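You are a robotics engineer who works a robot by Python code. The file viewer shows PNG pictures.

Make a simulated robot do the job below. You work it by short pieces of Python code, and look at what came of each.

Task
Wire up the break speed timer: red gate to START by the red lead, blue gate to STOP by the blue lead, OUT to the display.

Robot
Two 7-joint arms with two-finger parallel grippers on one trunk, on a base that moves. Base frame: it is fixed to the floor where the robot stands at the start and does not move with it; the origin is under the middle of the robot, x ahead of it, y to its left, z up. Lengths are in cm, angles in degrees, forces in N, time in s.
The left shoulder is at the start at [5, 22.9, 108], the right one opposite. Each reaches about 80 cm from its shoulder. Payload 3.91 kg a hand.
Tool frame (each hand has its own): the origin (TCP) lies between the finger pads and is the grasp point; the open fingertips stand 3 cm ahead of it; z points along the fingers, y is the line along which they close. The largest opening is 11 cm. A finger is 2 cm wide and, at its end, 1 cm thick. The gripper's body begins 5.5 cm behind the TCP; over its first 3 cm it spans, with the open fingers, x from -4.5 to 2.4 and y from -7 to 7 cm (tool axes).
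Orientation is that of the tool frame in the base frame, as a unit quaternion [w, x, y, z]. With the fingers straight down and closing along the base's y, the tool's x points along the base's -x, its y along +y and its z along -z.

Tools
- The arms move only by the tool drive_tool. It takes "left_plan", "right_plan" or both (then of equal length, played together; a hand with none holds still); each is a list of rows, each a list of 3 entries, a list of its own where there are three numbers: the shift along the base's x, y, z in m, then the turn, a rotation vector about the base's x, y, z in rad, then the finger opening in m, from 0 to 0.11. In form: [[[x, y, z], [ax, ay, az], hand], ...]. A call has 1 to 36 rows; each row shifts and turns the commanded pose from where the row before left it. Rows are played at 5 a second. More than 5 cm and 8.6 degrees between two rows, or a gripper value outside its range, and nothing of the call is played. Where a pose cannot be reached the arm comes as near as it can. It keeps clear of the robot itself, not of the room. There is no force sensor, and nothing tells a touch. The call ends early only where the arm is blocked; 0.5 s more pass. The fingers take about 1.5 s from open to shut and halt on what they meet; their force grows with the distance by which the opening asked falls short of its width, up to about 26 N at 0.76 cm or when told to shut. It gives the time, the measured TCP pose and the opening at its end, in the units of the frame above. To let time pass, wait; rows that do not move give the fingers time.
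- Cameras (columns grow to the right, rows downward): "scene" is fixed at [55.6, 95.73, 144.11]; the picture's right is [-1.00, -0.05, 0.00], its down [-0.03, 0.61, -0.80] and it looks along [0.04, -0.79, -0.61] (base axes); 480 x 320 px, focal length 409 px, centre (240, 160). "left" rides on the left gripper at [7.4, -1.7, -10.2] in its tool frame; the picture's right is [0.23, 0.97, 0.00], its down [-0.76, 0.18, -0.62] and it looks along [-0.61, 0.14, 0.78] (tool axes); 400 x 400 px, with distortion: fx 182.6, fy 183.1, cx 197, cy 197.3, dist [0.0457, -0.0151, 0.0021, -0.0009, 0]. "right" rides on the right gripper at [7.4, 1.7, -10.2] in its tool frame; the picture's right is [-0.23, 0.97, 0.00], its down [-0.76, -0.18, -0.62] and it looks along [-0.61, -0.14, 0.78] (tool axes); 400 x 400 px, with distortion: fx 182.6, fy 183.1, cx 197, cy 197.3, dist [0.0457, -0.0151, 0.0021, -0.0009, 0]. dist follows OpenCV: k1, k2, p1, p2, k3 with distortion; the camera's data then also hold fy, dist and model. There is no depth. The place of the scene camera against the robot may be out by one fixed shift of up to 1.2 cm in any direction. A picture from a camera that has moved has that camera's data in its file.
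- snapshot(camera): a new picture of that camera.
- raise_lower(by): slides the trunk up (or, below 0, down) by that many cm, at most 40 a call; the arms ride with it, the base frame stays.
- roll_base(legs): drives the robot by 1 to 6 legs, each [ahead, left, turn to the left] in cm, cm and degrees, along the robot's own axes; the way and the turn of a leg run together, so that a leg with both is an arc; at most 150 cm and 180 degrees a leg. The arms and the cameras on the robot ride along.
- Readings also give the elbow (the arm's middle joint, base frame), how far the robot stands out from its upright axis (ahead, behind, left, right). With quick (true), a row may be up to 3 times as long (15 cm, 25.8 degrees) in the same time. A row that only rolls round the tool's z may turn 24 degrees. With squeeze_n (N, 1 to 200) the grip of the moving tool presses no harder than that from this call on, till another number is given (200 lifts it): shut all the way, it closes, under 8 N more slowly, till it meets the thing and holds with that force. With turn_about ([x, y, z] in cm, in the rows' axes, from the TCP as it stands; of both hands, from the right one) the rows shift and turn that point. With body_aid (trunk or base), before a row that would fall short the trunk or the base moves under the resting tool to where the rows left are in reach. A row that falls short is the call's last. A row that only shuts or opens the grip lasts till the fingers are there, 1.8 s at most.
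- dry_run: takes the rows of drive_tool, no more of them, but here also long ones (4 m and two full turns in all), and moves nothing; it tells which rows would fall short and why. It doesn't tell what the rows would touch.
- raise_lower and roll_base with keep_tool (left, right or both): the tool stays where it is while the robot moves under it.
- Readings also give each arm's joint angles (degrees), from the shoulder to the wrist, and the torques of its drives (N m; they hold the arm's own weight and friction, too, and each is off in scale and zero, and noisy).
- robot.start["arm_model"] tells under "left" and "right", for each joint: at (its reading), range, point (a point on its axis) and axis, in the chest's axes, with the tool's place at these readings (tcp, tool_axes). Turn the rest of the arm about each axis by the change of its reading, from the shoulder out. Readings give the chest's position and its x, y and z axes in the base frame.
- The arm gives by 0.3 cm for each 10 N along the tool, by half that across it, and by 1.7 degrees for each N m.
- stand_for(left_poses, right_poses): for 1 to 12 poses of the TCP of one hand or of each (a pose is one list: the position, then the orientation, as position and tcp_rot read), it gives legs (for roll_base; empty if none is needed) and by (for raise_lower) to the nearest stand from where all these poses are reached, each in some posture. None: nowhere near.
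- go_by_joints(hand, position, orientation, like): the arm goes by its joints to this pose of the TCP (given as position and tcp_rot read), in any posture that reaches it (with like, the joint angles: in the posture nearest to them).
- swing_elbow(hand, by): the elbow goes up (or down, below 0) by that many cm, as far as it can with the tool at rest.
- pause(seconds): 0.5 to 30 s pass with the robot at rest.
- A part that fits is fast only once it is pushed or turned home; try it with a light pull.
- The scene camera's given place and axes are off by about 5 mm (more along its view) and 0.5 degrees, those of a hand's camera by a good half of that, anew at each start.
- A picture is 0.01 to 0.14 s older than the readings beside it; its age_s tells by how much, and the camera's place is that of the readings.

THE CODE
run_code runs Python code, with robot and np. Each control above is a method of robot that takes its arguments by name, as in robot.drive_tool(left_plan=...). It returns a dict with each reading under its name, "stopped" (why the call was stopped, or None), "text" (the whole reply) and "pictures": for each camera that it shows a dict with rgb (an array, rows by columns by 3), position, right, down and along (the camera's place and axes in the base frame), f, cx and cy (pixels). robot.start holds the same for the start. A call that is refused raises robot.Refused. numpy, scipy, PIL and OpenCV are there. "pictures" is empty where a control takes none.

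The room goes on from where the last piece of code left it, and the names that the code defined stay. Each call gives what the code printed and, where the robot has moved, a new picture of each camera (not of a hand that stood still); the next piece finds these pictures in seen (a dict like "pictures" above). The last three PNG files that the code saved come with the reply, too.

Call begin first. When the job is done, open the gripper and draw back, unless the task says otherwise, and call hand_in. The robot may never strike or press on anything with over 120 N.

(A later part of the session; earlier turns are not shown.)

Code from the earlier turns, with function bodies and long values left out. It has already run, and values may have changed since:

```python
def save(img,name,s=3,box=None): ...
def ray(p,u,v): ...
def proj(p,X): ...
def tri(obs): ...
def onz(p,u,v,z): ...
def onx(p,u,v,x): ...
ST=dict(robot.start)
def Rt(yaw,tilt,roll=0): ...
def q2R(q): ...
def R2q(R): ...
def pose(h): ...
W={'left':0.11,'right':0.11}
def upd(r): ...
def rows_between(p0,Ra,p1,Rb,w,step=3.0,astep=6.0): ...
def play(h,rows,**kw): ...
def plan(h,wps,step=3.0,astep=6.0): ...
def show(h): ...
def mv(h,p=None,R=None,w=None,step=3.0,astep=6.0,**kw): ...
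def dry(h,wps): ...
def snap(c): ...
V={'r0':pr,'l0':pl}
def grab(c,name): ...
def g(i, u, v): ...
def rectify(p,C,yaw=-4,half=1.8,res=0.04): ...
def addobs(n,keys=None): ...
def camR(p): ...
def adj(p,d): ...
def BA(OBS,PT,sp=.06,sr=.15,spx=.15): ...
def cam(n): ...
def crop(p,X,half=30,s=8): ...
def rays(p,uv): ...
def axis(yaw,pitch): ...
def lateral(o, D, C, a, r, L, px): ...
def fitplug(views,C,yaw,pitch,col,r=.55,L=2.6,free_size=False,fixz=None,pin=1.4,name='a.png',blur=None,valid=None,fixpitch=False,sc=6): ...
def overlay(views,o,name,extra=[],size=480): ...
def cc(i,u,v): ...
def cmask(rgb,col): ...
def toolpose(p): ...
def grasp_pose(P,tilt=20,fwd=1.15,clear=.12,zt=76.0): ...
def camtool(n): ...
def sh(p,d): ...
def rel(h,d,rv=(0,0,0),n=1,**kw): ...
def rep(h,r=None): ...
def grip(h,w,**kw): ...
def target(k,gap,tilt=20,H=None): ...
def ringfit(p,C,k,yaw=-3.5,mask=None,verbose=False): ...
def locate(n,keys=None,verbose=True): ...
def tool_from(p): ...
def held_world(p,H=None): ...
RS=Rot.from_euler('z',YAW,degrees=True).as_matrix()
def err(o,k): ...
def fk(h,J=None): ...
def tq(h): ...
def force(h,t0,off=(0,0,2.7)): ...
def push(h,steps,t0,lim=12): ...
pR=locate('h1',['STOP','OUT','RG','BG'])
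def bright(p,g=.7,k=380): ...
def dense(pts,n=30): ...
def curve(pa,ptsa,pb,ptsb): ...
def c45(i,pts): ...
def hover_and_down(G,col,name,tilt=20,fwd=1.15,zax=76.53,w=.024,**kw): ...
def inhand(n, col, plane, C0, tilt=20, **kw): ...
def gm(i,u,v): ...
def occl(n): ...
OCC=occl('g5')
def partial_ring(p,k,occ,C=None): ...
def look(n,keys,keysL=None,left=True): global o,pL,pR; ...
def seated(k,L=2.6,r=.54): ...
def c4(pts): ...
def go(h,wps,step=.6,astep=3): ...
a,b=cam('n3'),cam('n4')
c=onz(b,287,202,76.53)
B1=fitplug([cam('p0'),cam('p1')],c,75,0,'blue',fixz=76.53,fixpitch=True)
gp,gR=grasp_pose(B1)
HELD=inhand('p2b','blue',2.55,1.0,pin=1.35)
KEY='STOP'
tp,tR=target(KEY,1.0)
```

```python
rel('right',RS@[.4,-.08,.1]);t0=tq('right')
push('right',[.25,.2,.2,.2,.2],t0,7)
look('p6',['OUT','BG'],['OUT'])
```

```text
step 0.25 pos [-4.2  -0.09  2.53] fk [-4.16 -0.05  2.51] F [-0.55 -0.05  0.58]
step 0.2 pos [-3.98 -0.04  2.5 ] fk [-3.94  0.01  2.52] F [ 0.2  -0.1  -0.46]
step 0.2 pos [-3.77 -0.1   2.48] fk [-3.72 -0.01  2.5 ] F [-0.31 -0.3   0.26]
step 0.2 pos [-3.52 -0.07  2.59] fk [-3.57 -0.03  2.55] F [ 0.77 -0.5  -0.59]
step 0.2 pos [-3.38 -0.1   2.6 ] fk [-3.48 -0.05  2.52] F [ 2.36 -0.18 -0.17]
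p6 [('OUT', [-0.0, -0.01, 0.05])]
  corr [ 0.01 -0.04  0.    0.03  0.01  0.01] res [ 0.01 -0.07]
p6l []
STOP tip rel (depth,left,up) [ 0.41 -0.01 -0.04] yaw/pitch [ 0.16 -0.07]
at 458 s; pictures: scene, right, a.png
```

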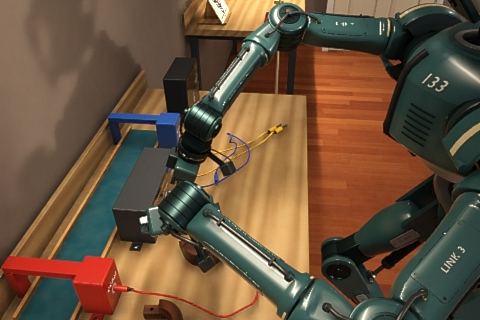

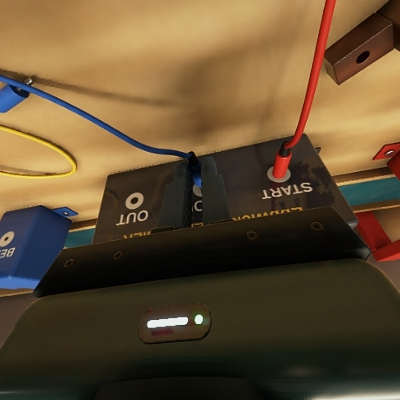

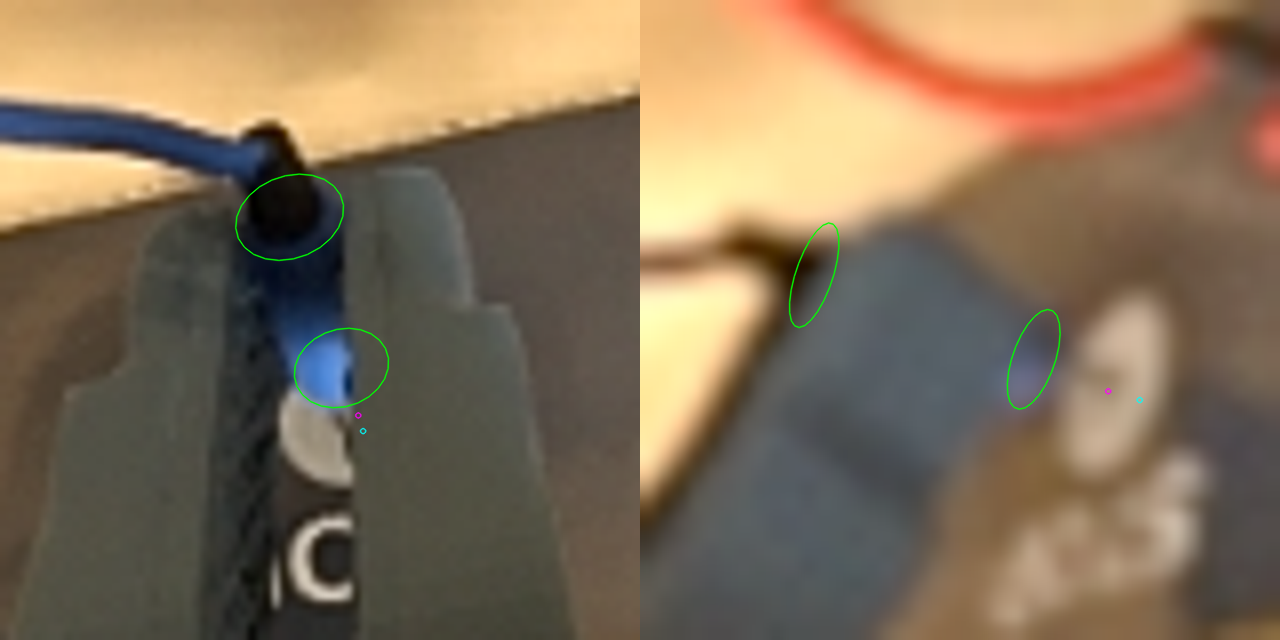

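```python
push('right',[.2]*7+[.15]*4,t0,17)
look('p7',['OUT'],['OUT'])
```

```text
step 0.2 pos [-3.23  0.07  2.61] fk [-3.33  0.01  2.54] F [ 3.57  0.48 -0.02]
step 0.2 pos [-3.03  0.09  2.54] fk [-3.02 -0.08  2.56] F [ 3.88  0.5  -0.77]
step 0.2 pos [-2.96 -0.08  2.56] fk [-2.98 -0.04  2.53] F [ 5.2   0.95 -1.66]
step 0.2 pos [-2.83 -0.01  2.63] fk [-2.89  0.03  2.54] F [ 8.33  1.49 -2.31]
step 0.2 pos [-2.76 -0.06  2.64] fk [-2.69 -0.07  2.59] F [10.34  1.29 -1.2 ]
step 0.2 pos [-2.56 -0.15  2.59] fk [-2.46 -0.03  2.57] F [ 9.31  1.16 -1.67]
step 0.2 pos [-2.5  -0.15  2.63] fk [-2.28 -0.06  2.59] F [10.72  1.23 -2.38]
step 0.15 pos [-2.49 -0.15  2.63] fk [-2.28 -0.02  2.6 ] F [12.    1.53 -1.72]
step 0.15 pos [-2.48 -0.14  2.64] fk [-2.52  0.04  2.48] F [16.46  2.51 -3.03]
step 0.15 pos [-2.47 -0.13  2.64] fk [-2.46  0.06  2.59] F [18.62  3.3  -3.39]
limit
p7 [('OUT', [-0.01, -0.1, -0.07])]
  corr [ 0.06  0.03  0.02 -0.02  0.04 -0.01] res [0.1  0.06]
p7l []
STOP tip rel (depth,left,up) [ 1.38  0.03 -0.03] yaw/pitch [ 0.03 -1.  ]
at 467 s; pictures: scene, right, a.png
```

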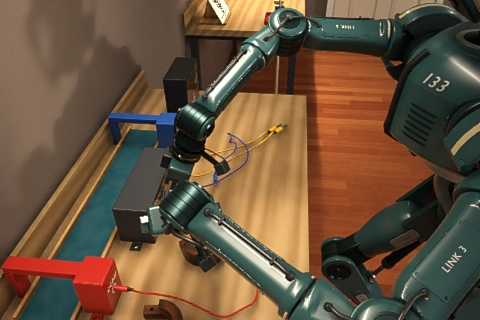

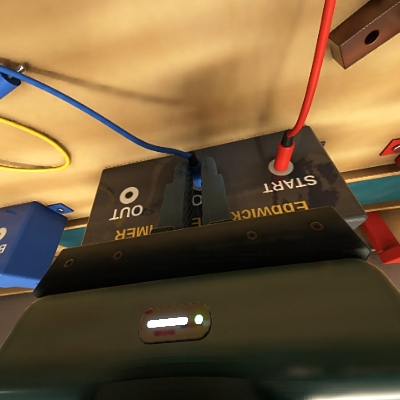

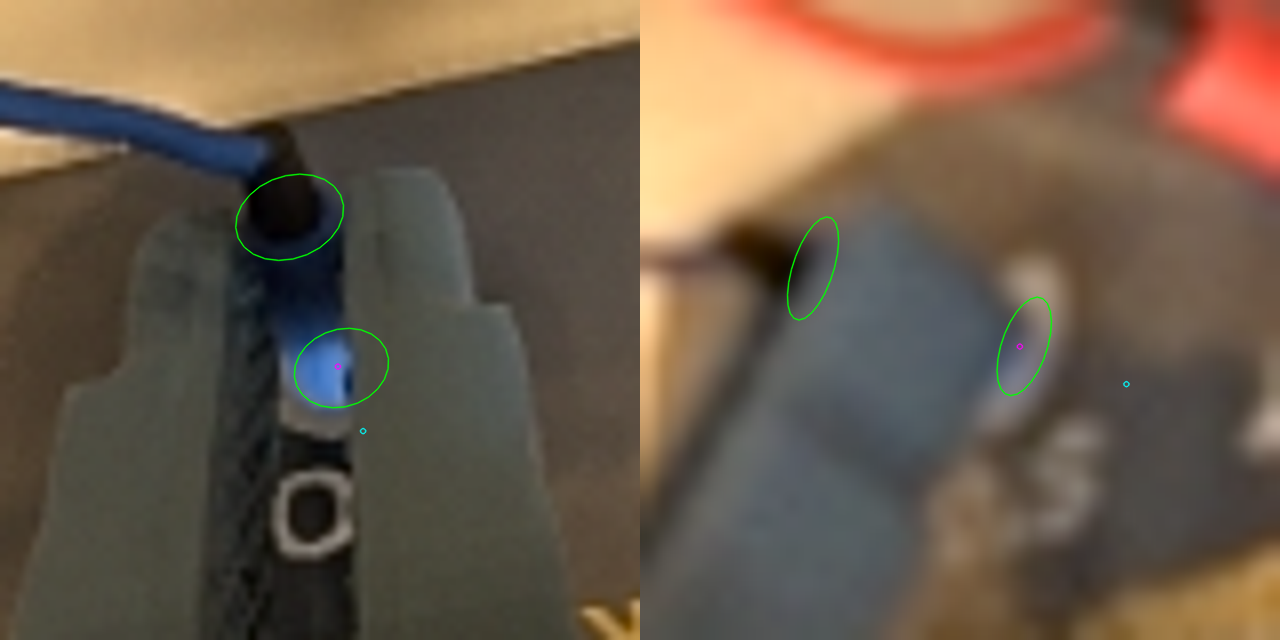

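```python
push('right',[-.4,-.3,-.15,-.1,.3,.3,-.45],t0,30)
grip('right',.03)
grab('right','p8')
rel('right',[-1,0,3],n=2);grab('right','p9');grab('left','p9l')
rel('right',[-2,0,6],n=3);show('right')
overlay([bright(cam(n),.8,300) for n in('p8','p9','p9l')],seated('STOP'),'a.png')
go('left',[([66,50,97],Rt(-70,40)),([58,60,102],Rt(-70,38))],2,5)
W['right']=.024
go('right',[([66,16,89],Rt(50,12))],2,5);grab('right','q0')
go('right',[([67.5,15,87],Rt(95,15))],2,5);grab('right','q1')
save(np.hstack([V[n]['rgb'][0:220,110:290] for n in('q0','q1')]),'b.png',4.5)
```

```text
step -0.4 pos [-2.47 -0.13  2.63] fk [-2.32 -0.1   2.73] F [13.37  1.91 -1.68]
step -0.3 pos [-2.49 -0.14  2.61] fk [-2.34 -0.01  2.63] F [ 6.81  1.44 -0.19]
step -0.15 pos [-2.51 -0.14  2.59] fk [-2.39 -0.01  2.57] F [2.56 0.91 0.23]
step -0.1 pos [-2.51 -0.15  2.59] fk [-2.39 -0.02  2.62] F [0.96 0.22 0.72]
step 0.3 pos [-2.5  -0.14  2.6 ] fk [-2.42  0.01  2.54] F [5.86 0.8  0.13]
step 0.3 pos [-2.48 -0.14  2.62] fk [-2.3  -0.01  2.63] F [12.4   1.45 -1.4 ]
step -0.45 pos [-2.51 -0.15  2.59] fk [-2.28 -0.1   2.59] F [ 2.22 -0.1   1.49]
[75.73 27.9  83.16]  [13.01 -0.18  5.12 -1.47 -0.31  0.3  -0.1 ] 2.98
right [72.72 27.75 92.12] z [ 0.34 -0.02 -0.94] y [0.06 1.   0.  ] w 2.98 J [109.5, 5.2, -116.0, 74.5, 96.4, -65.9, 71.2] elb [50.17, 3.91, 117.59] t 478.1
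every row is in reach
left [ 57.89  60.04 101.92] z [ 0.22 -0.58 -0.79] y [0.94 0.35 0.  ] w 11.01 J [66.0, 80.9, -46.7, 106.3, 118.2, -81.8, -42.6] elb [27.49, 80.75, 106.35] t 482.2
every row is in reach
right [66.06 16.03 89.07] z [ 0.14  0.16 -0.98] y [-0.76  0.65  0.  ] w 2.38 J [106.8, 33.7, -113.8, 97.3, 100.5, -62.3, 9.9] elb [47.16, -10.74, 115.35] t 484.8
every row is in reach
right [67.42 15.15 86.97] z [-0.02  0.26 -0.97] y [-1.   -0.09 -0.  ] w 2.38 J [99.1, 34.1, -108.4, 86.4, 109.8, -66.9, -48.7] elb [47.13, -11.33, 111.62] t 487.5
at 488 s; pictures: scene, right, left, a.png, b.png
```

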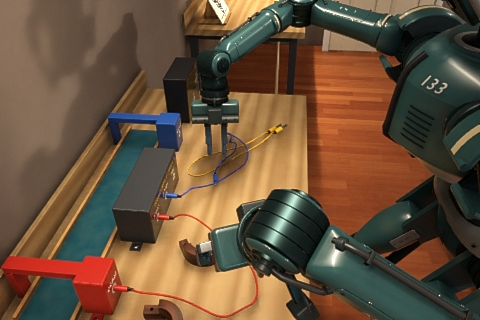

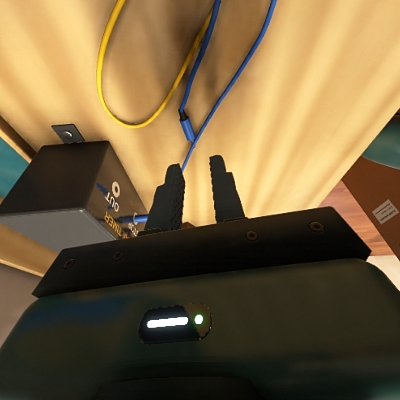

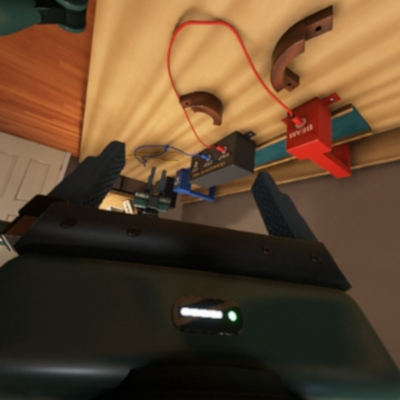

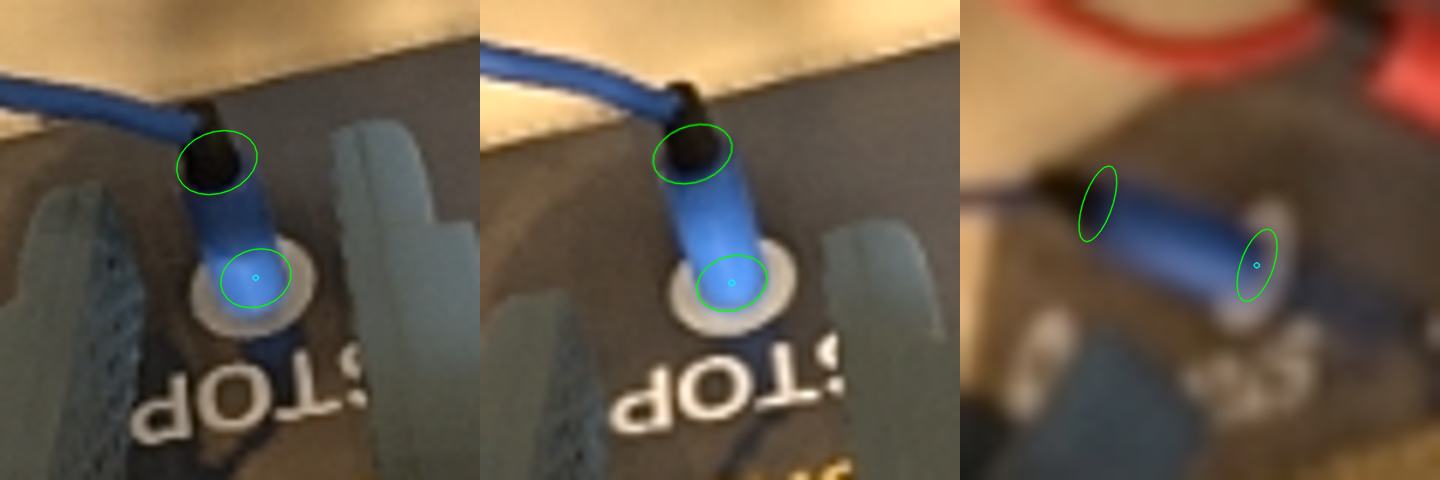

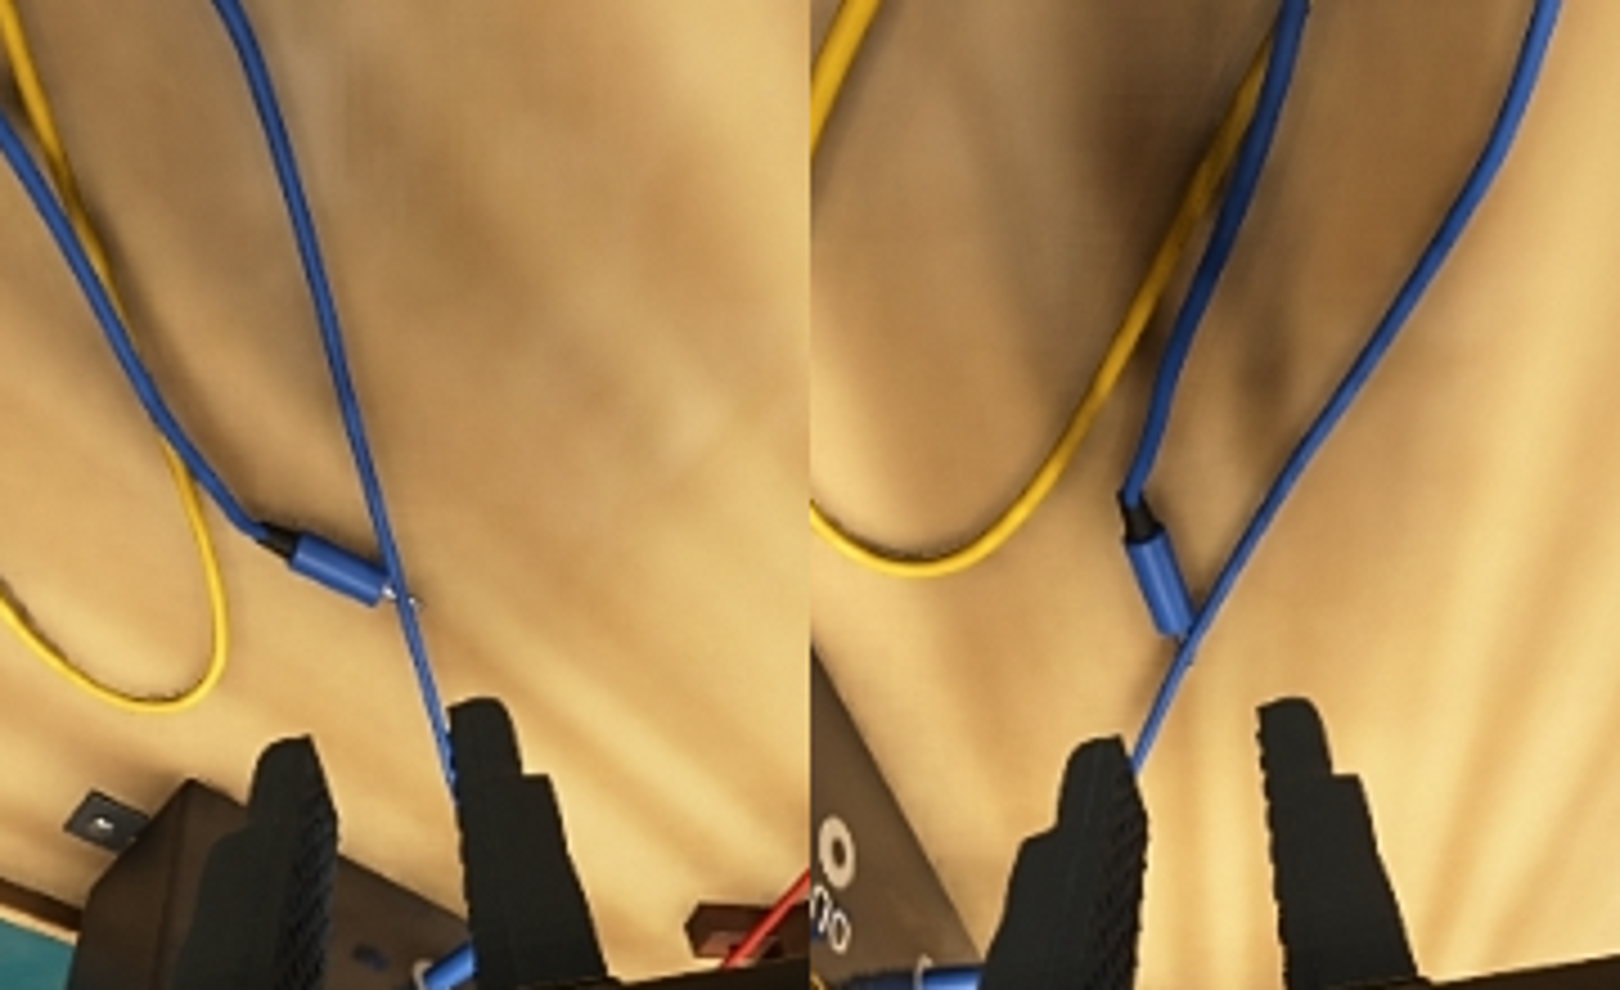

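```python
def c45b(i,pts): return (np.array(pts,float)-[810*i,0])/4.5+[110,0]-.5
a,b=cam('q0'),cam('q1')
for z in(76.3,77.3):
    print(z,np.array([onz(a,*u,z) for u in c45b(0,[(270,110),(320,300),(365,470),(402,600),(450,770)])])[:,:2].round(1).tolist())
    print(z,np.array([onz(b,*u,z) for u in c45b(1,[(1500,150),(1400,315),(1290,480),(1195,635),(1138,760)])])[:,:2].round(1).tolist())
print('B2 lead',np.array([onz(b,*u,77) for u in c45b(1,[(1270,100),(1210,280),(1160,420),(1133,500)])])[:,:2].round(1).tolist())
```

```text
76.3 [[61.2, 10.6], [63.2, 12.9], [65.5, 15.8], [67.8, 18.7], [72.0, 24.1]]
76.3 [[60.5, 9.7], [62.1, 11.9], [64.4, 14.8], [67.2, 18.6], [69.6, 22.9]]
77.3 [[61.1, 10.5], [62.9, 12.8], [65.1, 15.5], [67.3, 18.3], [71.4, 23.4]]
77.3 [[60.8, 9.4], [62.3, 11.5], [64.5, 14.3], [67.2, 17.9], [69.5, 21.9]]
B2 lead [[64.5, 8.3], [65.8, 10.5], [67.2, 12.8], [68.1, 14.3]]
at 488 s; pictures: none, as the robot has not moved
```

```python
W['right']=.02
go('right',[([63.6,13.6,84],Rt(52,0)),([63.6,13.6,80.5],Rt(52,0))],1.5,4);t0=tq('right')
rel('right',[0,0,79.2-ST['right_position'][2]],n=2);print(force('right',t0),ST['right_position'])
go('right',[([59,17.5,79.2],Rt(55,0)),([56,21,79.2],Rt(55,0))],.5,3);print(force('right',t0))
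grab('scene','s28')
go('right',[([56.3,20.7,84],Rt(55,0)),([66,16,89],Rt(55,12))],1.2,4);grab('right','q2');grab('scene','s29')
save(np.hstack([V[n]['rgb'][90:250,140:300] for n in('s28','s29')]),'a.png',5)
```

```text
every row is in reach
right [63.64 13.43 80.34] z [-0.  0. -1.] y [-0.79  0.61  0.  ] w 1.95 J [101.0, 29.6, -120.9, 94.3, 98.8, -64.5, 7.8] elb [48.58, -9.59, 111.86] t 491.1
[0.07 0.19 0.47] [63.58, 13.27, 79.16]
every row is in reach
right [56.14 21.18 79.23] z [ 0. -0. -1.] y [-0.82  0.57 -0.  ] w 1.99 J [100.3, 20.9, -120.0, 105.8, 92.7, -62.4, 26.3] elb [50.24, -4.67, 111.98] t 497.8
[-1.2  -0.55  0.69]
every row is in reach
right [65.95 15.99 89.08] z [ 0.12  0.17 -0.98] y [-0.82  0.58 -0.  ] w 1.96 J [105.9, 34.3, -111.9, 97.1, 100.8, -63.9, 4.1] elb [46.39, -11.27, 114.7] t 500.9
at 501 s; pictures: scene, right, a.png
```

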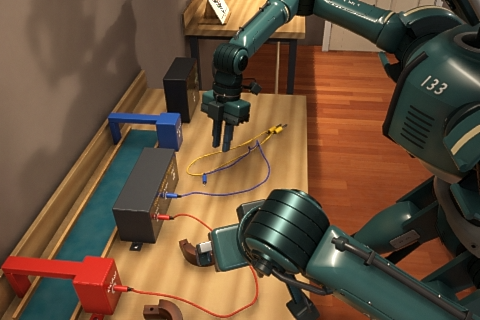

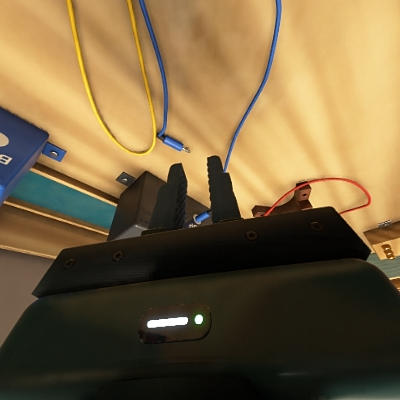

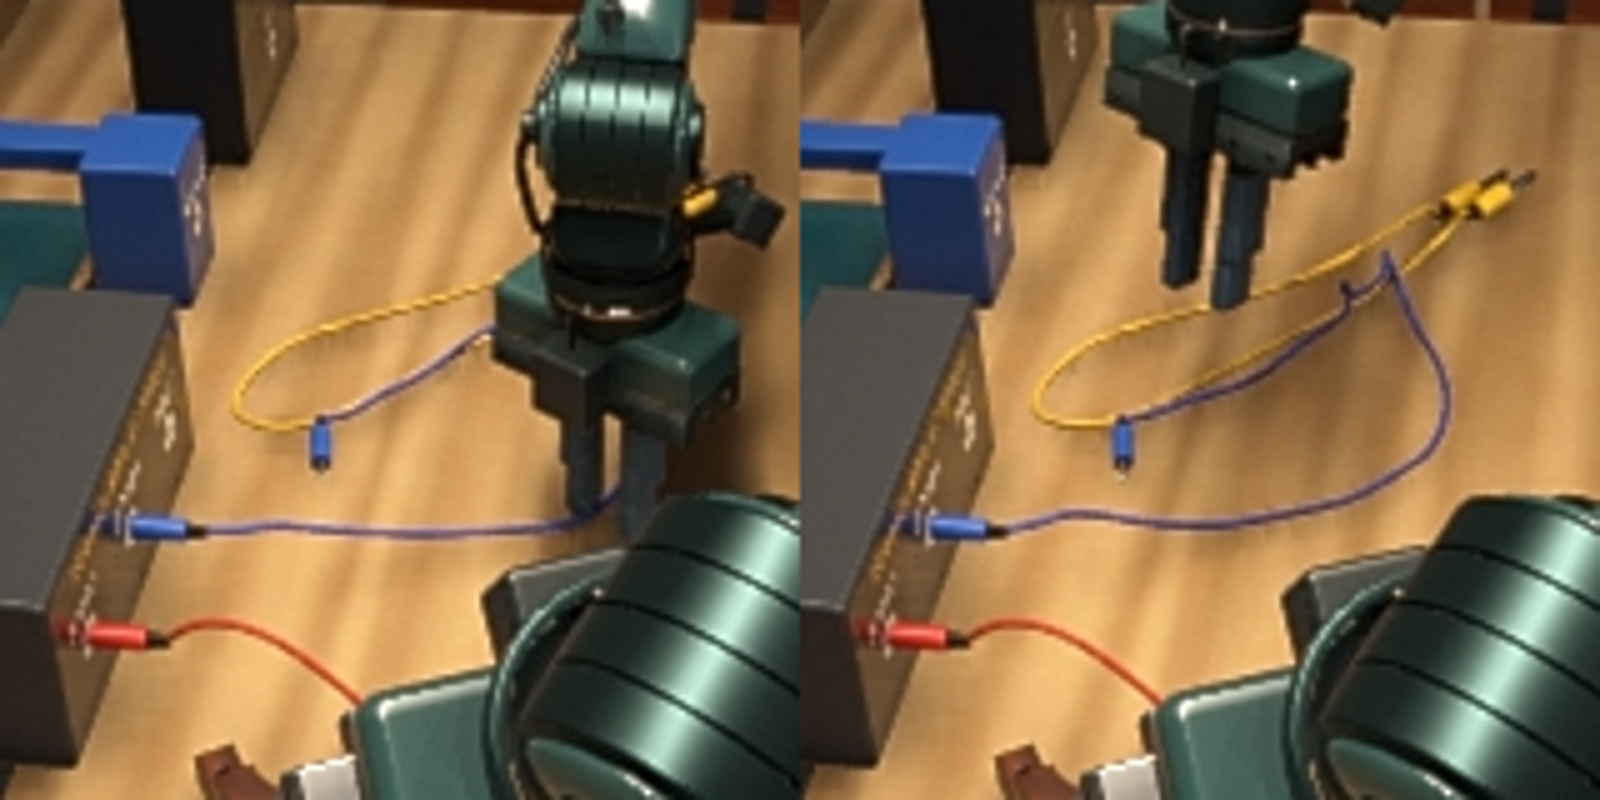

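```python
go('right',[([70,14,88],Rt(92,10))],2,5);grab('right','q3')
go('right',[([60,3,93],Rt(60,0))],2,5);grab('right','q4')
a,b=cam('q2'),cam('q3')
B2=fitplug([a,b],onz(a,173,143,76.53),95,0,'blue',fixz=76.53,fixpitch=True,name=None)
save(V['q3']['rgb'],'a.png',4,(50,0,350,240));save(V['q4']['rgb'],'b.png',4,(50,0,350,240))
```

```text
every row is in reach
right [70.06 14.09 88.04] z [-0.01  0.17 -0.98] y [-1.   -0.04  0.01] w 1.96 J [99.7, 30.1, -108.0, 78.7, 109.0, -72.4, -48.1] elb [48.24, -9.14, 111.99] t 503.2
every row is in reach
right [59.8   2.92 93.  ] z [ 0.   -0.01 -1.  ] y [-0.86  0.5  -0.01] w 1.96 J [115.3, 52.7, -114.7, 108.1, 102.8, -81.8, -8.7] elb [39.46, -18.96, 115.86] t 505.6
{'C': [70.72, 16.97, 76.53], 'a': [-0.14, 0.99, 0.0], 'r': 0.55, 'L': 2.6, 'yaw': 98.1, 'pitch': 0, 'tip': [70.33, 19.64, 76.53], 'pin': 1.4}
at 506 s; pictures: scene, right, a.png, b.png
```

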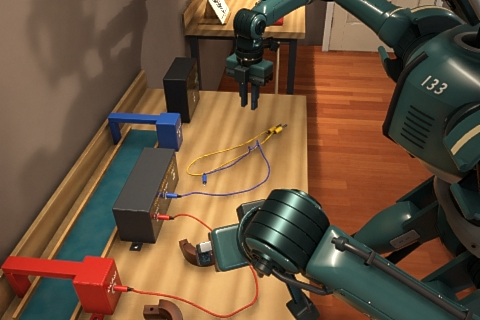

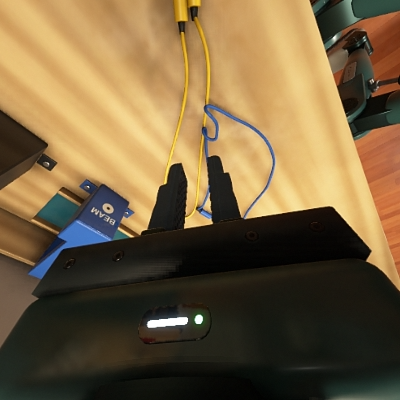

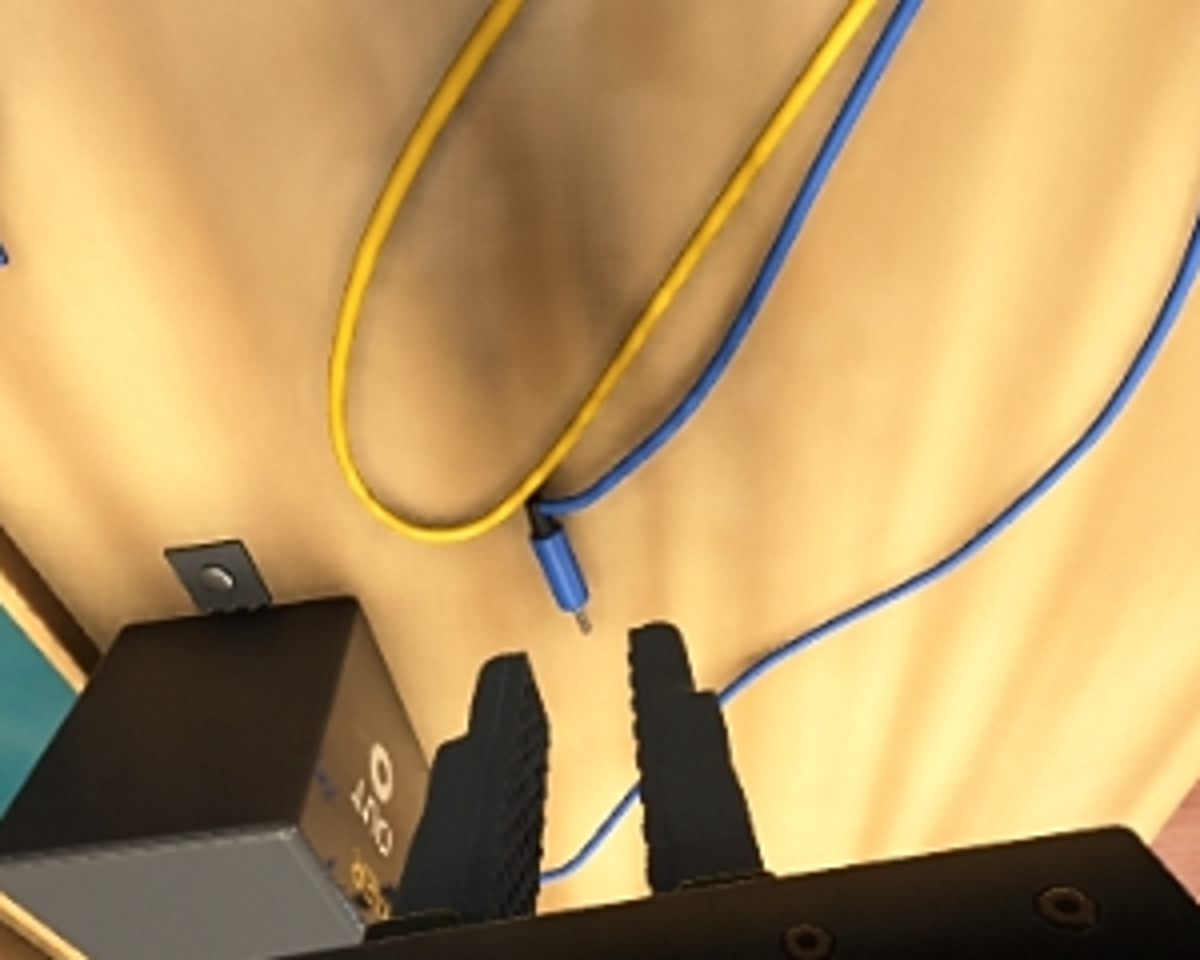

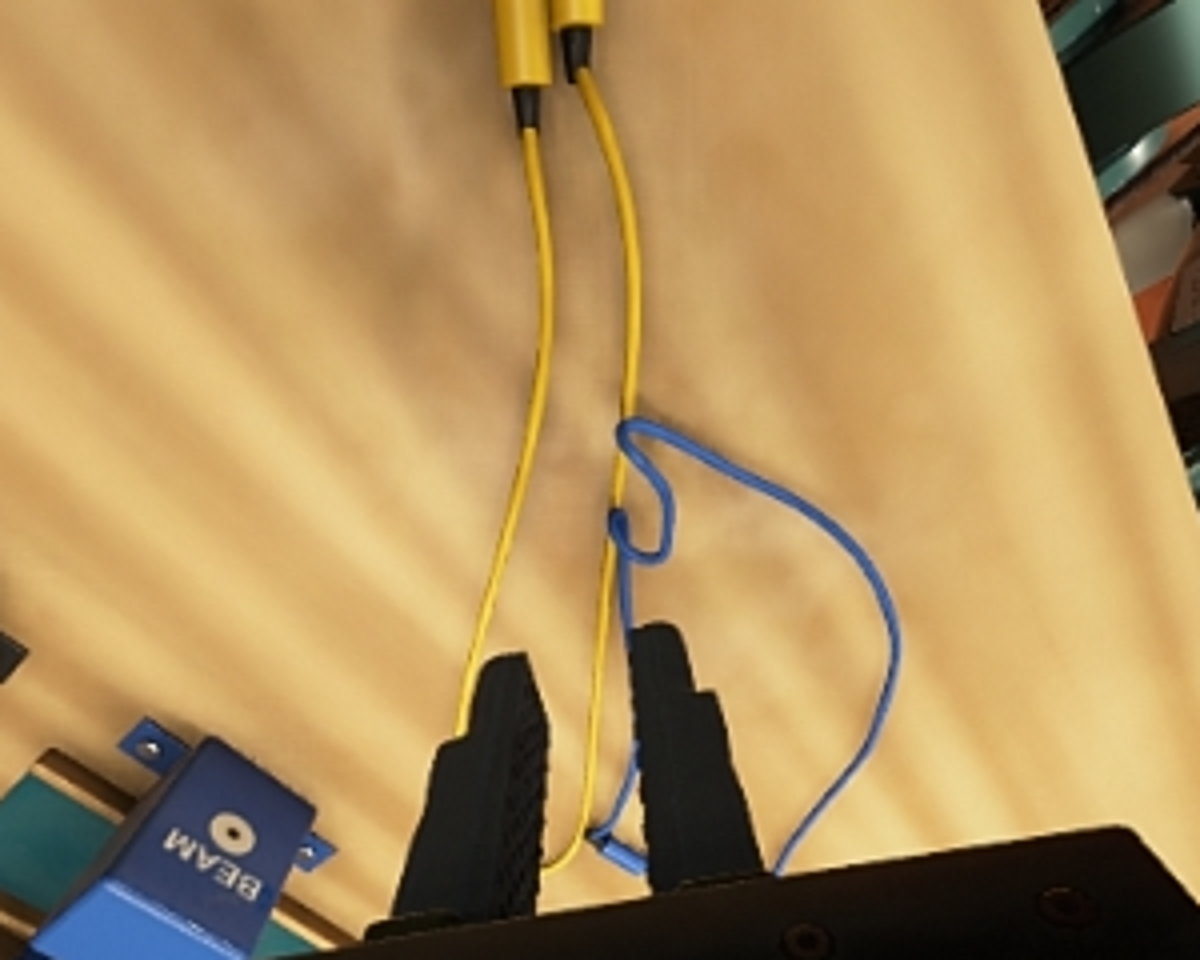

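```python
print([onz(cam('q3'),u/4+49.5,v/4-.5,76.5) for u,v in[(440,537),(490,522),(525,490)]])
gp,gR=grasp_pose(B2,fwd=1.05);tp,tR=target('BG',1.0)
W['right']=.022
dry('right',[(gp+[0,0,6],gR),(gp,gR),(gp+[0,0,8],gR),([68,6,88],Rt(30,20)),(tp,tR),(tp+[3.5,0,0],tR)])
go('right',[(gp+[-2,0,8],gR),(gp+[0,0,5],gR)],2,5)
G=hover_and_down(B2,'blue','r0x',fwd=1.05,w=.022)
```

```text
[array([74.  , 15.29, 76.5 ]), array([72.4 , 15.14, 76.5 ]), array([71.14, 14.41, 76.5 ])]
every row is in reach
every row is in reach
right [70.91 15.95 84.18] z [-0.05  0.34 -0.94] y [-0.99 -0.14 -0.  ] w 2.15 J [92.8, 29.4, -105.2, 73.0, 114.6, -66.9, -61.4] elb [48.85, -8.87, 108.31] t 508.6
right [70.89 15.86 81.37] z [-0.05  0.34 -0.94] y [-0.99 -0.14 -0.  ] w 2.15 J [90.9, 28.5, -107.7, 71.6, 115.0, -63.6, -63.1] elb [49.19, -8.5, 107.35] t 509.6
{'C': [70.57, 17.06, 76.53], 'a': [-0.12, 0.99, 0.0], 'r': 0.55, 'L': 2.6, 'yaw': 97.04, 'pitch': 0, 'tip': [70.24, 19.74, 76.53], 'pin': 1.4}
[70.82 15.93 81.34] [70.89 15.86 81.37] [70.7  16.02 79.22]
[-0.19 -0.51 -0.5 ] [70.79, 16.01, 79.34]
[ 0.1  -0.61 -0.35] [70.67, 15.98, 79.16]
cam-tcp [70.76 16.15 79.08]
{'C': [70.73, 16.93, 76.53], 'a': [-0.12, 0.99, 0.0], 'r': 0.55, 'L': 2.6, 'yaw': 96.73, 'pitch': 0, 'tip': [70.41, 19.61, 76.53], 'pin': 1.4}
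in tool [ 0.13 -0.07  2.66] [-0.94 -0.    0.34]
at 514 s; pictures: scene, right, a.png
```

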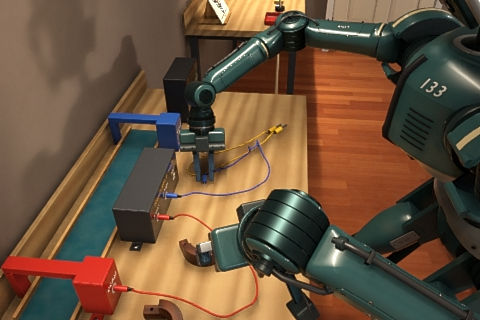

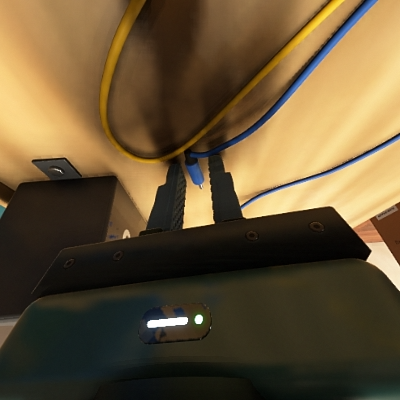

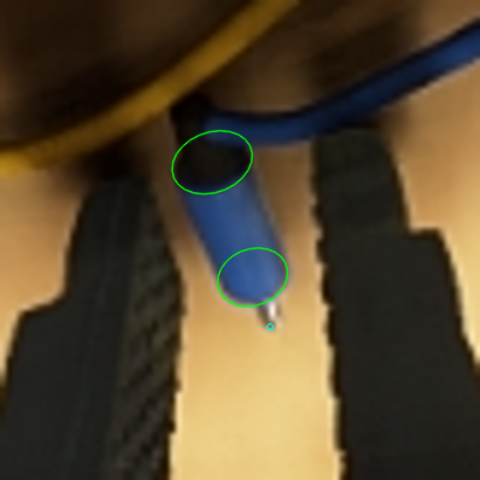

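```python
rel('right',-axis(97,0)*.22);rep('right');grab('right','r1')
HELD=inhand('r1','blue',2.46,1.0,pin=1.35);print(HELD)
grip('right',0.0,squeeze_n=8);grip('right',0.0,squeeze_n=200)
grab('right','r2')
rel('right',[-.5,.3,4],n=4);grab('right','r3')
save(np.hstack([V[n]['rgb'][135:205,165:235] for n in('g5','r1','r2','r3')]),'b.png',6)
KEY='BG';tp,tR=target(KEY,1.0)
go('right',[([69,13,87],Rt(75,20)),([70,6,87],Rt(30,20)),(tp+[-2,0,2],tR),(tp,tR)],.8,3)
grab('scene','s30');save(V['s30']['rgb'][90:250,140:300],'c.png',5)
go('left',[([64,36,98],Rt(-70,40)),([70,19,92],Rt(-65,35))],2,5)
d=look('r4',['OUT','IN'],['OUT','BG']);P=partial_ring(pR,KEY,OCC)
```

```text
[70.72 15.86 79.03]  [12.25 -0.44  6.    0.07  0.1   0.26 -0.13] 2.19
{'C': [0.91, -0.06, -2.46], 'a': [1.0, -0.01, 0.0], 'r': 0.55, 'L': 2.6, 'yaw': -0.44, 'pitch': 0, 'tip': [3.56, -0.08, -2.46], 'pin': 1.35}
{'C': array([-0.02,  0.1 ,  2.62]), 'a': array([-0.94,  0.  ,  0.34]), 'L': 2.6, 'r': 0.55, 'pin': 1.35}
[70.71 15.84 79.03]  [12.77 -0.42  5.96 -0.01  0.23  0.28 -0.07] 1.01
[70.71 15.84 79.03]  [12.52 -0.74  6.01  0.24  0.21  0.35 -0.04] 1.02
every row is in reach
right [75.02  2.07 82.91] z [ 0.34 -0.02 -0.94] y [ 0.06  1.   -0.  ] w 1.02 J [100.6, 39.3, -120.5, 83.3, 85.1, -54.1, 50.8] elb [45.34, -14.01, 111.87] t 529.1
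every row is in reach
left [69.97 19.   91.98] z [ 0.24 -0.52 -0.82] y [ 0.91  0.42 -0.  ] w 11.01 J [81.1, 12.2, -77.8, 79.3, 79.4, -63.6, 0.4] elb [51.45, 55.12, 103.61] t 535.5
r4 [('IN', [-0.01, -0.1, -0.03])]
  corr [ 0.03  0.01  0.02 -0.01  0.04 -0.01] res [0.06 0.02]
r4l [('OUT', [-0.01, -0.11, -0.02]), ('BG', [-0.02, -0.26, -0.12])]
  corr [ 0.05 -0.02 -0.04 -0.05  0.12 -0.04] res [-0.07 -0.47  0.44  0.82]
BG tip rel (depth,left,up) [-0.89 -0.02 -0.09] yaw/pitch [ 0.28 -0.01]
partial BG offset(left,up) [-0.03 -0.02] rms 3.7 738 [ 17.75 140.86]
at 536 s; pictures: scene, right, left, b.png, c.png, a.png
```

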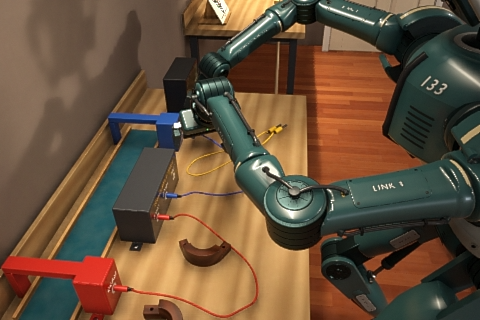

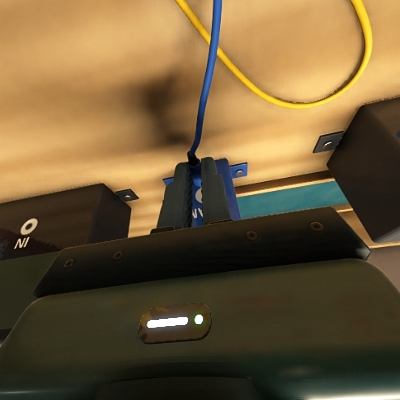

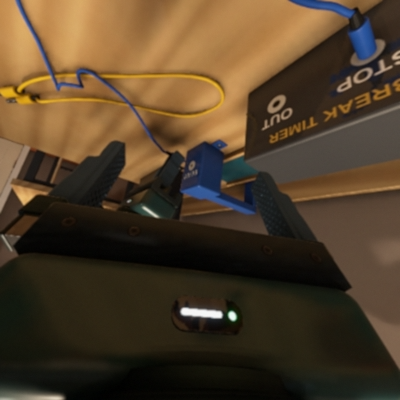

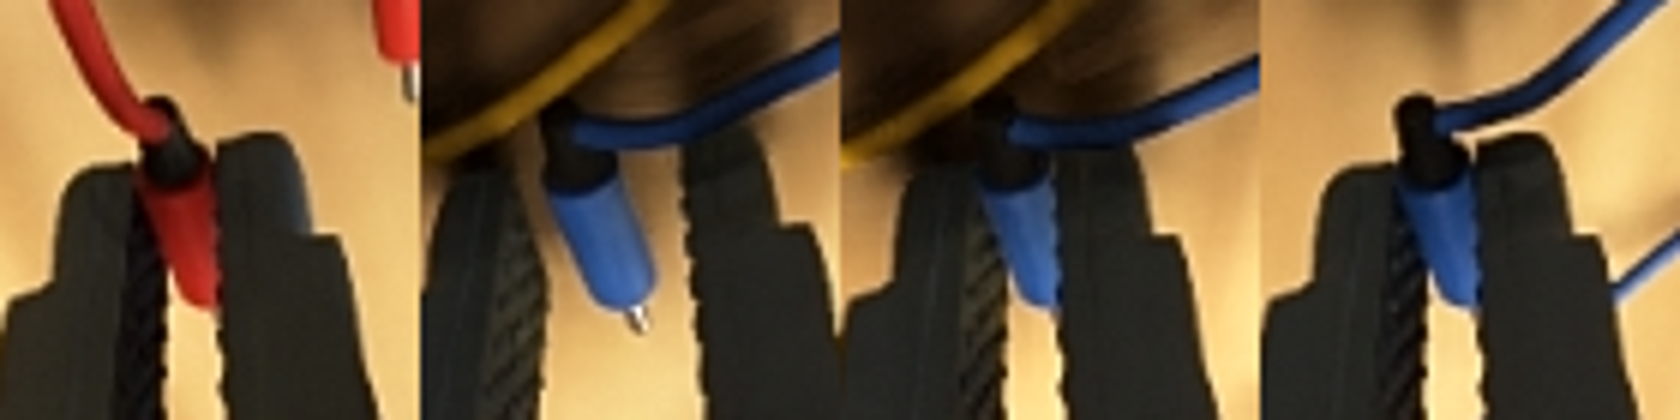

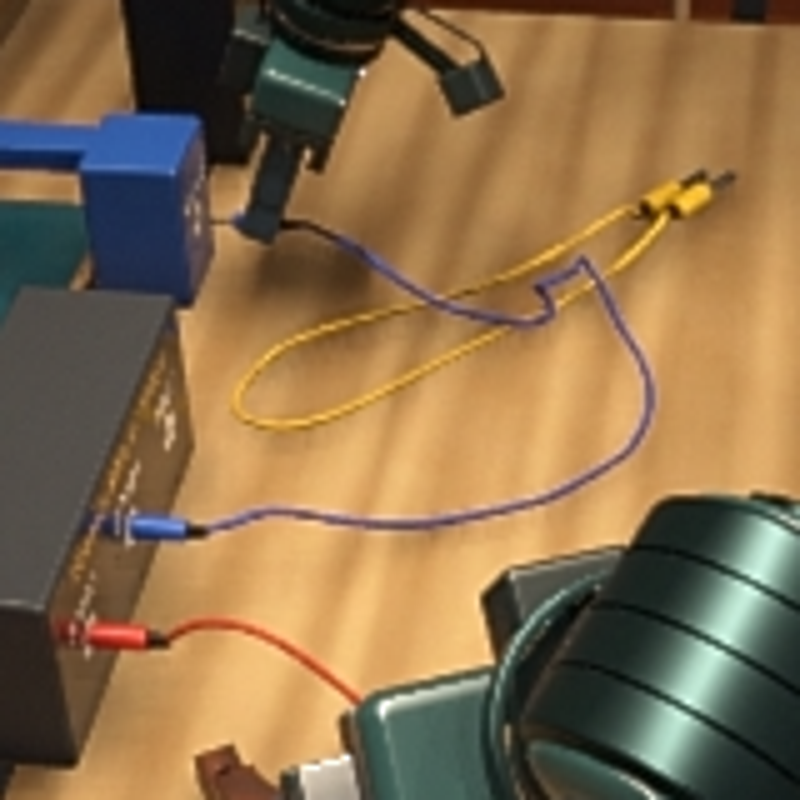

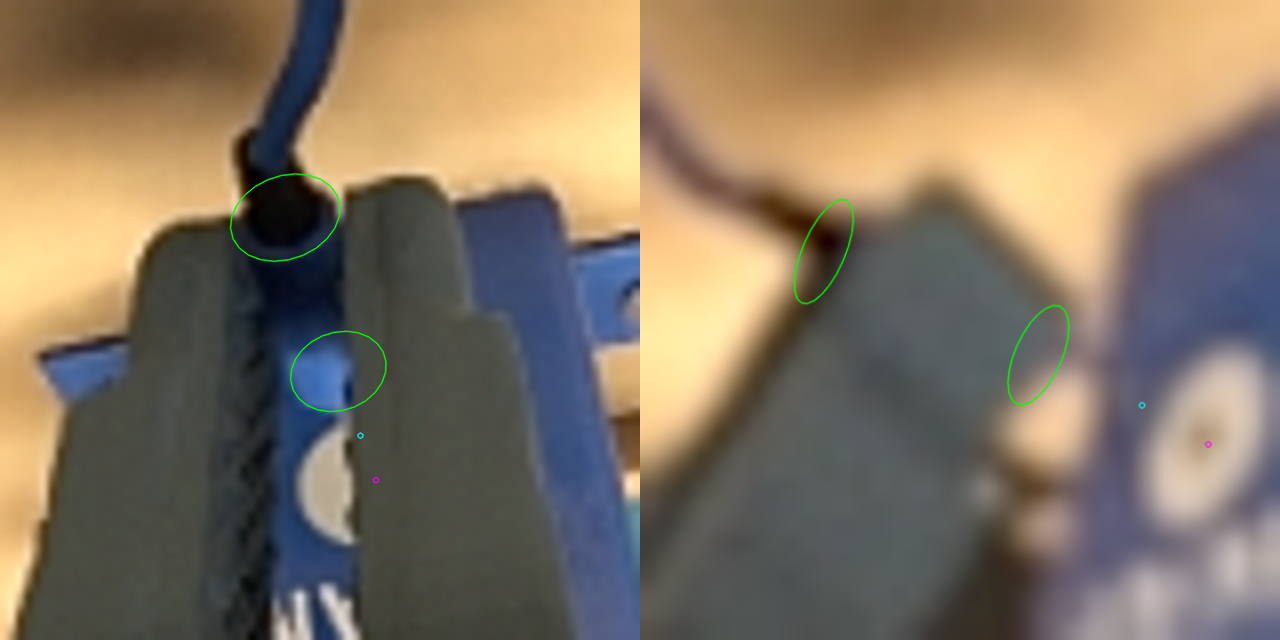

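```python
rel('right',RS@[.35,0,.13]);t0=tq('right')
push('right',[.25,.2,.2,.2,.2],t0,7)
look('r5',['IN'],['OUT'])
```

```text
step 0.25 pos [-3.87 -0.06  2.46] fk [-3.89 -0.1   2.59] F [-0.31 -0.22  0.11]
step 0.2 pos [-3.73 -0.18  2.52] fk [-3.59 -0.14  2.64] F [-0.59 -0.1   0.01]
step 0.2 pos [-3.68 -0.15  2.54] fk [-3.59 -0.09  2.62] F [ 0.66 -0.25 -0.27]
step 0.2 pos [-3.33 -0.11  2.55] fk [-3.34 -0.09  2.67] F [ 1.79 -1.35 -1.53]
step 0.2 pos [-3.2  -0.07  2.62] fk [-3.14 -0.09  2.66] F [ 2.98 -1.61 -2.31]
r5 [('IN', [-0.0, -0.07, -0.07])]
  corr [ 0.01  0.04  0.01 -0.03  0.01 -0.03] res [0.02 0.07]
r5l [('OUT', [-0.01, -0.11, -0.03])]
  corr [ 0.06 -0.01 -0.03  0.02  0.05  0.02] res [ 0.18 -0.03]
BG tip rel (depth,left,up) [0.37 0.06 0.07] yaw/pitch [-0.16  0.05]
at 542 s; pictures: scene, right, a.png
```

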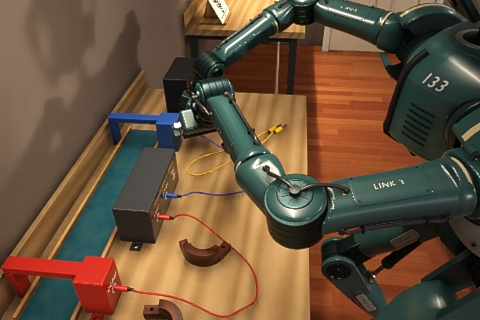

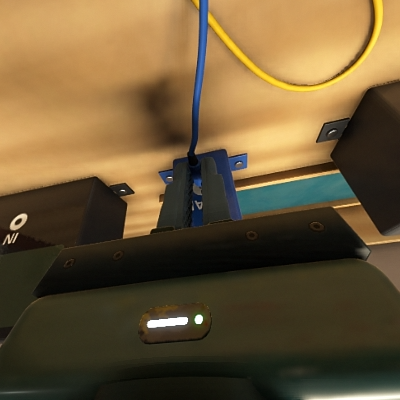

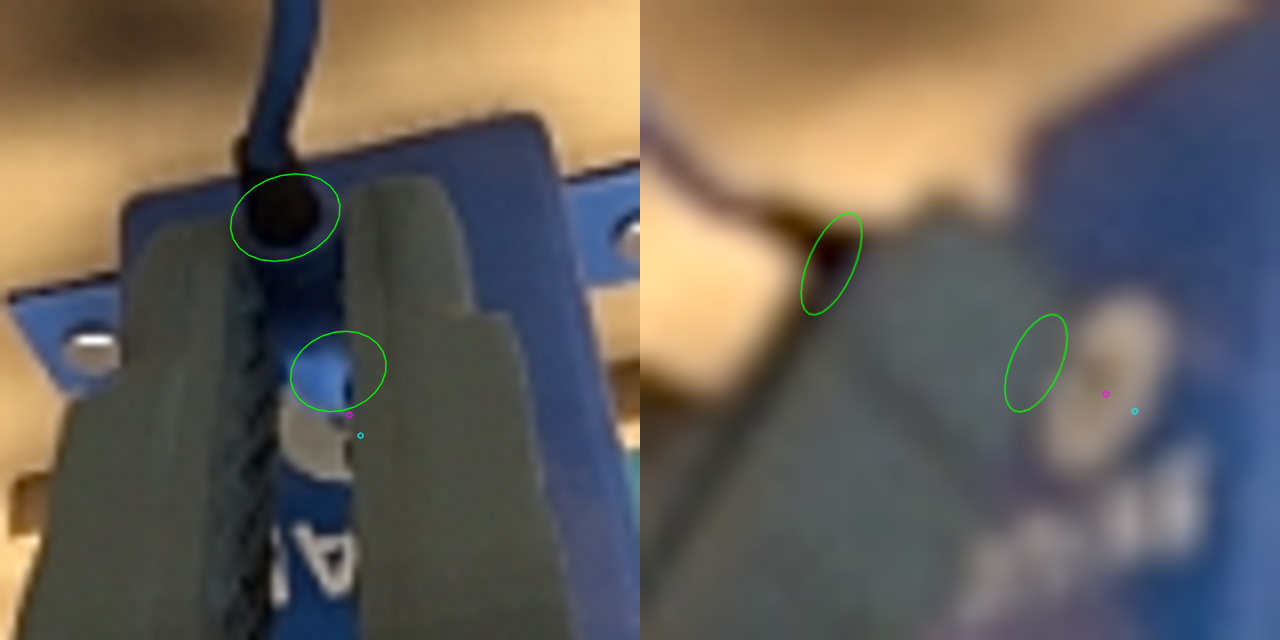

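```python
rel('right',RS@[0,.04,.03])
push('right',[.2]*7+[.15]*4,t0,17)
look('r6',['IN'],['OUT'])
```

```text
step 0.2 pos [-2.95  0.02  2.48] fk [-2.98 -0.07  2.73] F [ 2.24 -0.29 -0.46]
step 0.2 pos [-3.    0.01  2.56] fk [-2.88 -0.01  2.76] F [ 4.66  0.04 -1.31]
step 0.2 pos [-2.98 -0.01  2.58] fk [-2.8  -0.11  2.56] F [ 7.55 -0.31 -1.25]
step 0.2 pos [-2.8  -0.05  2.54] fk [-2.7  -0.07  2.55] F [ 9.69 -1.03 -1.61]
step 0.2 pos [-2.43 -0.07  2.6 ] fk [-2.37 -0.08  2.5 ] F [ 8.66 -1.04 -1.63]
step 0.2 pos [-2.28 -0.08  2.64] fk [-2.27 -0.17  2.53] F [ 9.54 -1.43 -1.48]
step 0.2 pos [-2.28 -0.08  2.65] fk [-2.37 -0.01  2.58] F [12.14 -1.23 -1.94]
step 0.15 pos [-2.26 -0.07  2.66] fk [-2.35 -0.02  2.59] F [15.65 -1.01 -2.4 ]
step 0.15 pos [-2.25 -0.07  2.67] fk [-2.33 -0.05  2.58] F [18.11 -0.91 -3.25]
limit
r6 [('IN', [-0.01, -0.14, -0.12])]
  corr [ 0.02  0.06  0.02 -0.04  0.03 -0.04] res [0.04 0.11]
r6l [('OUT', [-0.01, -0.11, -0.05])]
  corr [ 0.06 -0.   -0.03  0.01  0.05  0.02] res [0.19 0.  ]
BG tip rel (depth,left,up) [ 1.21 -0.    0.04] yaw/pitch [-0.24 -1.21]
at 553 s; pictures: scene, right, a.png
```

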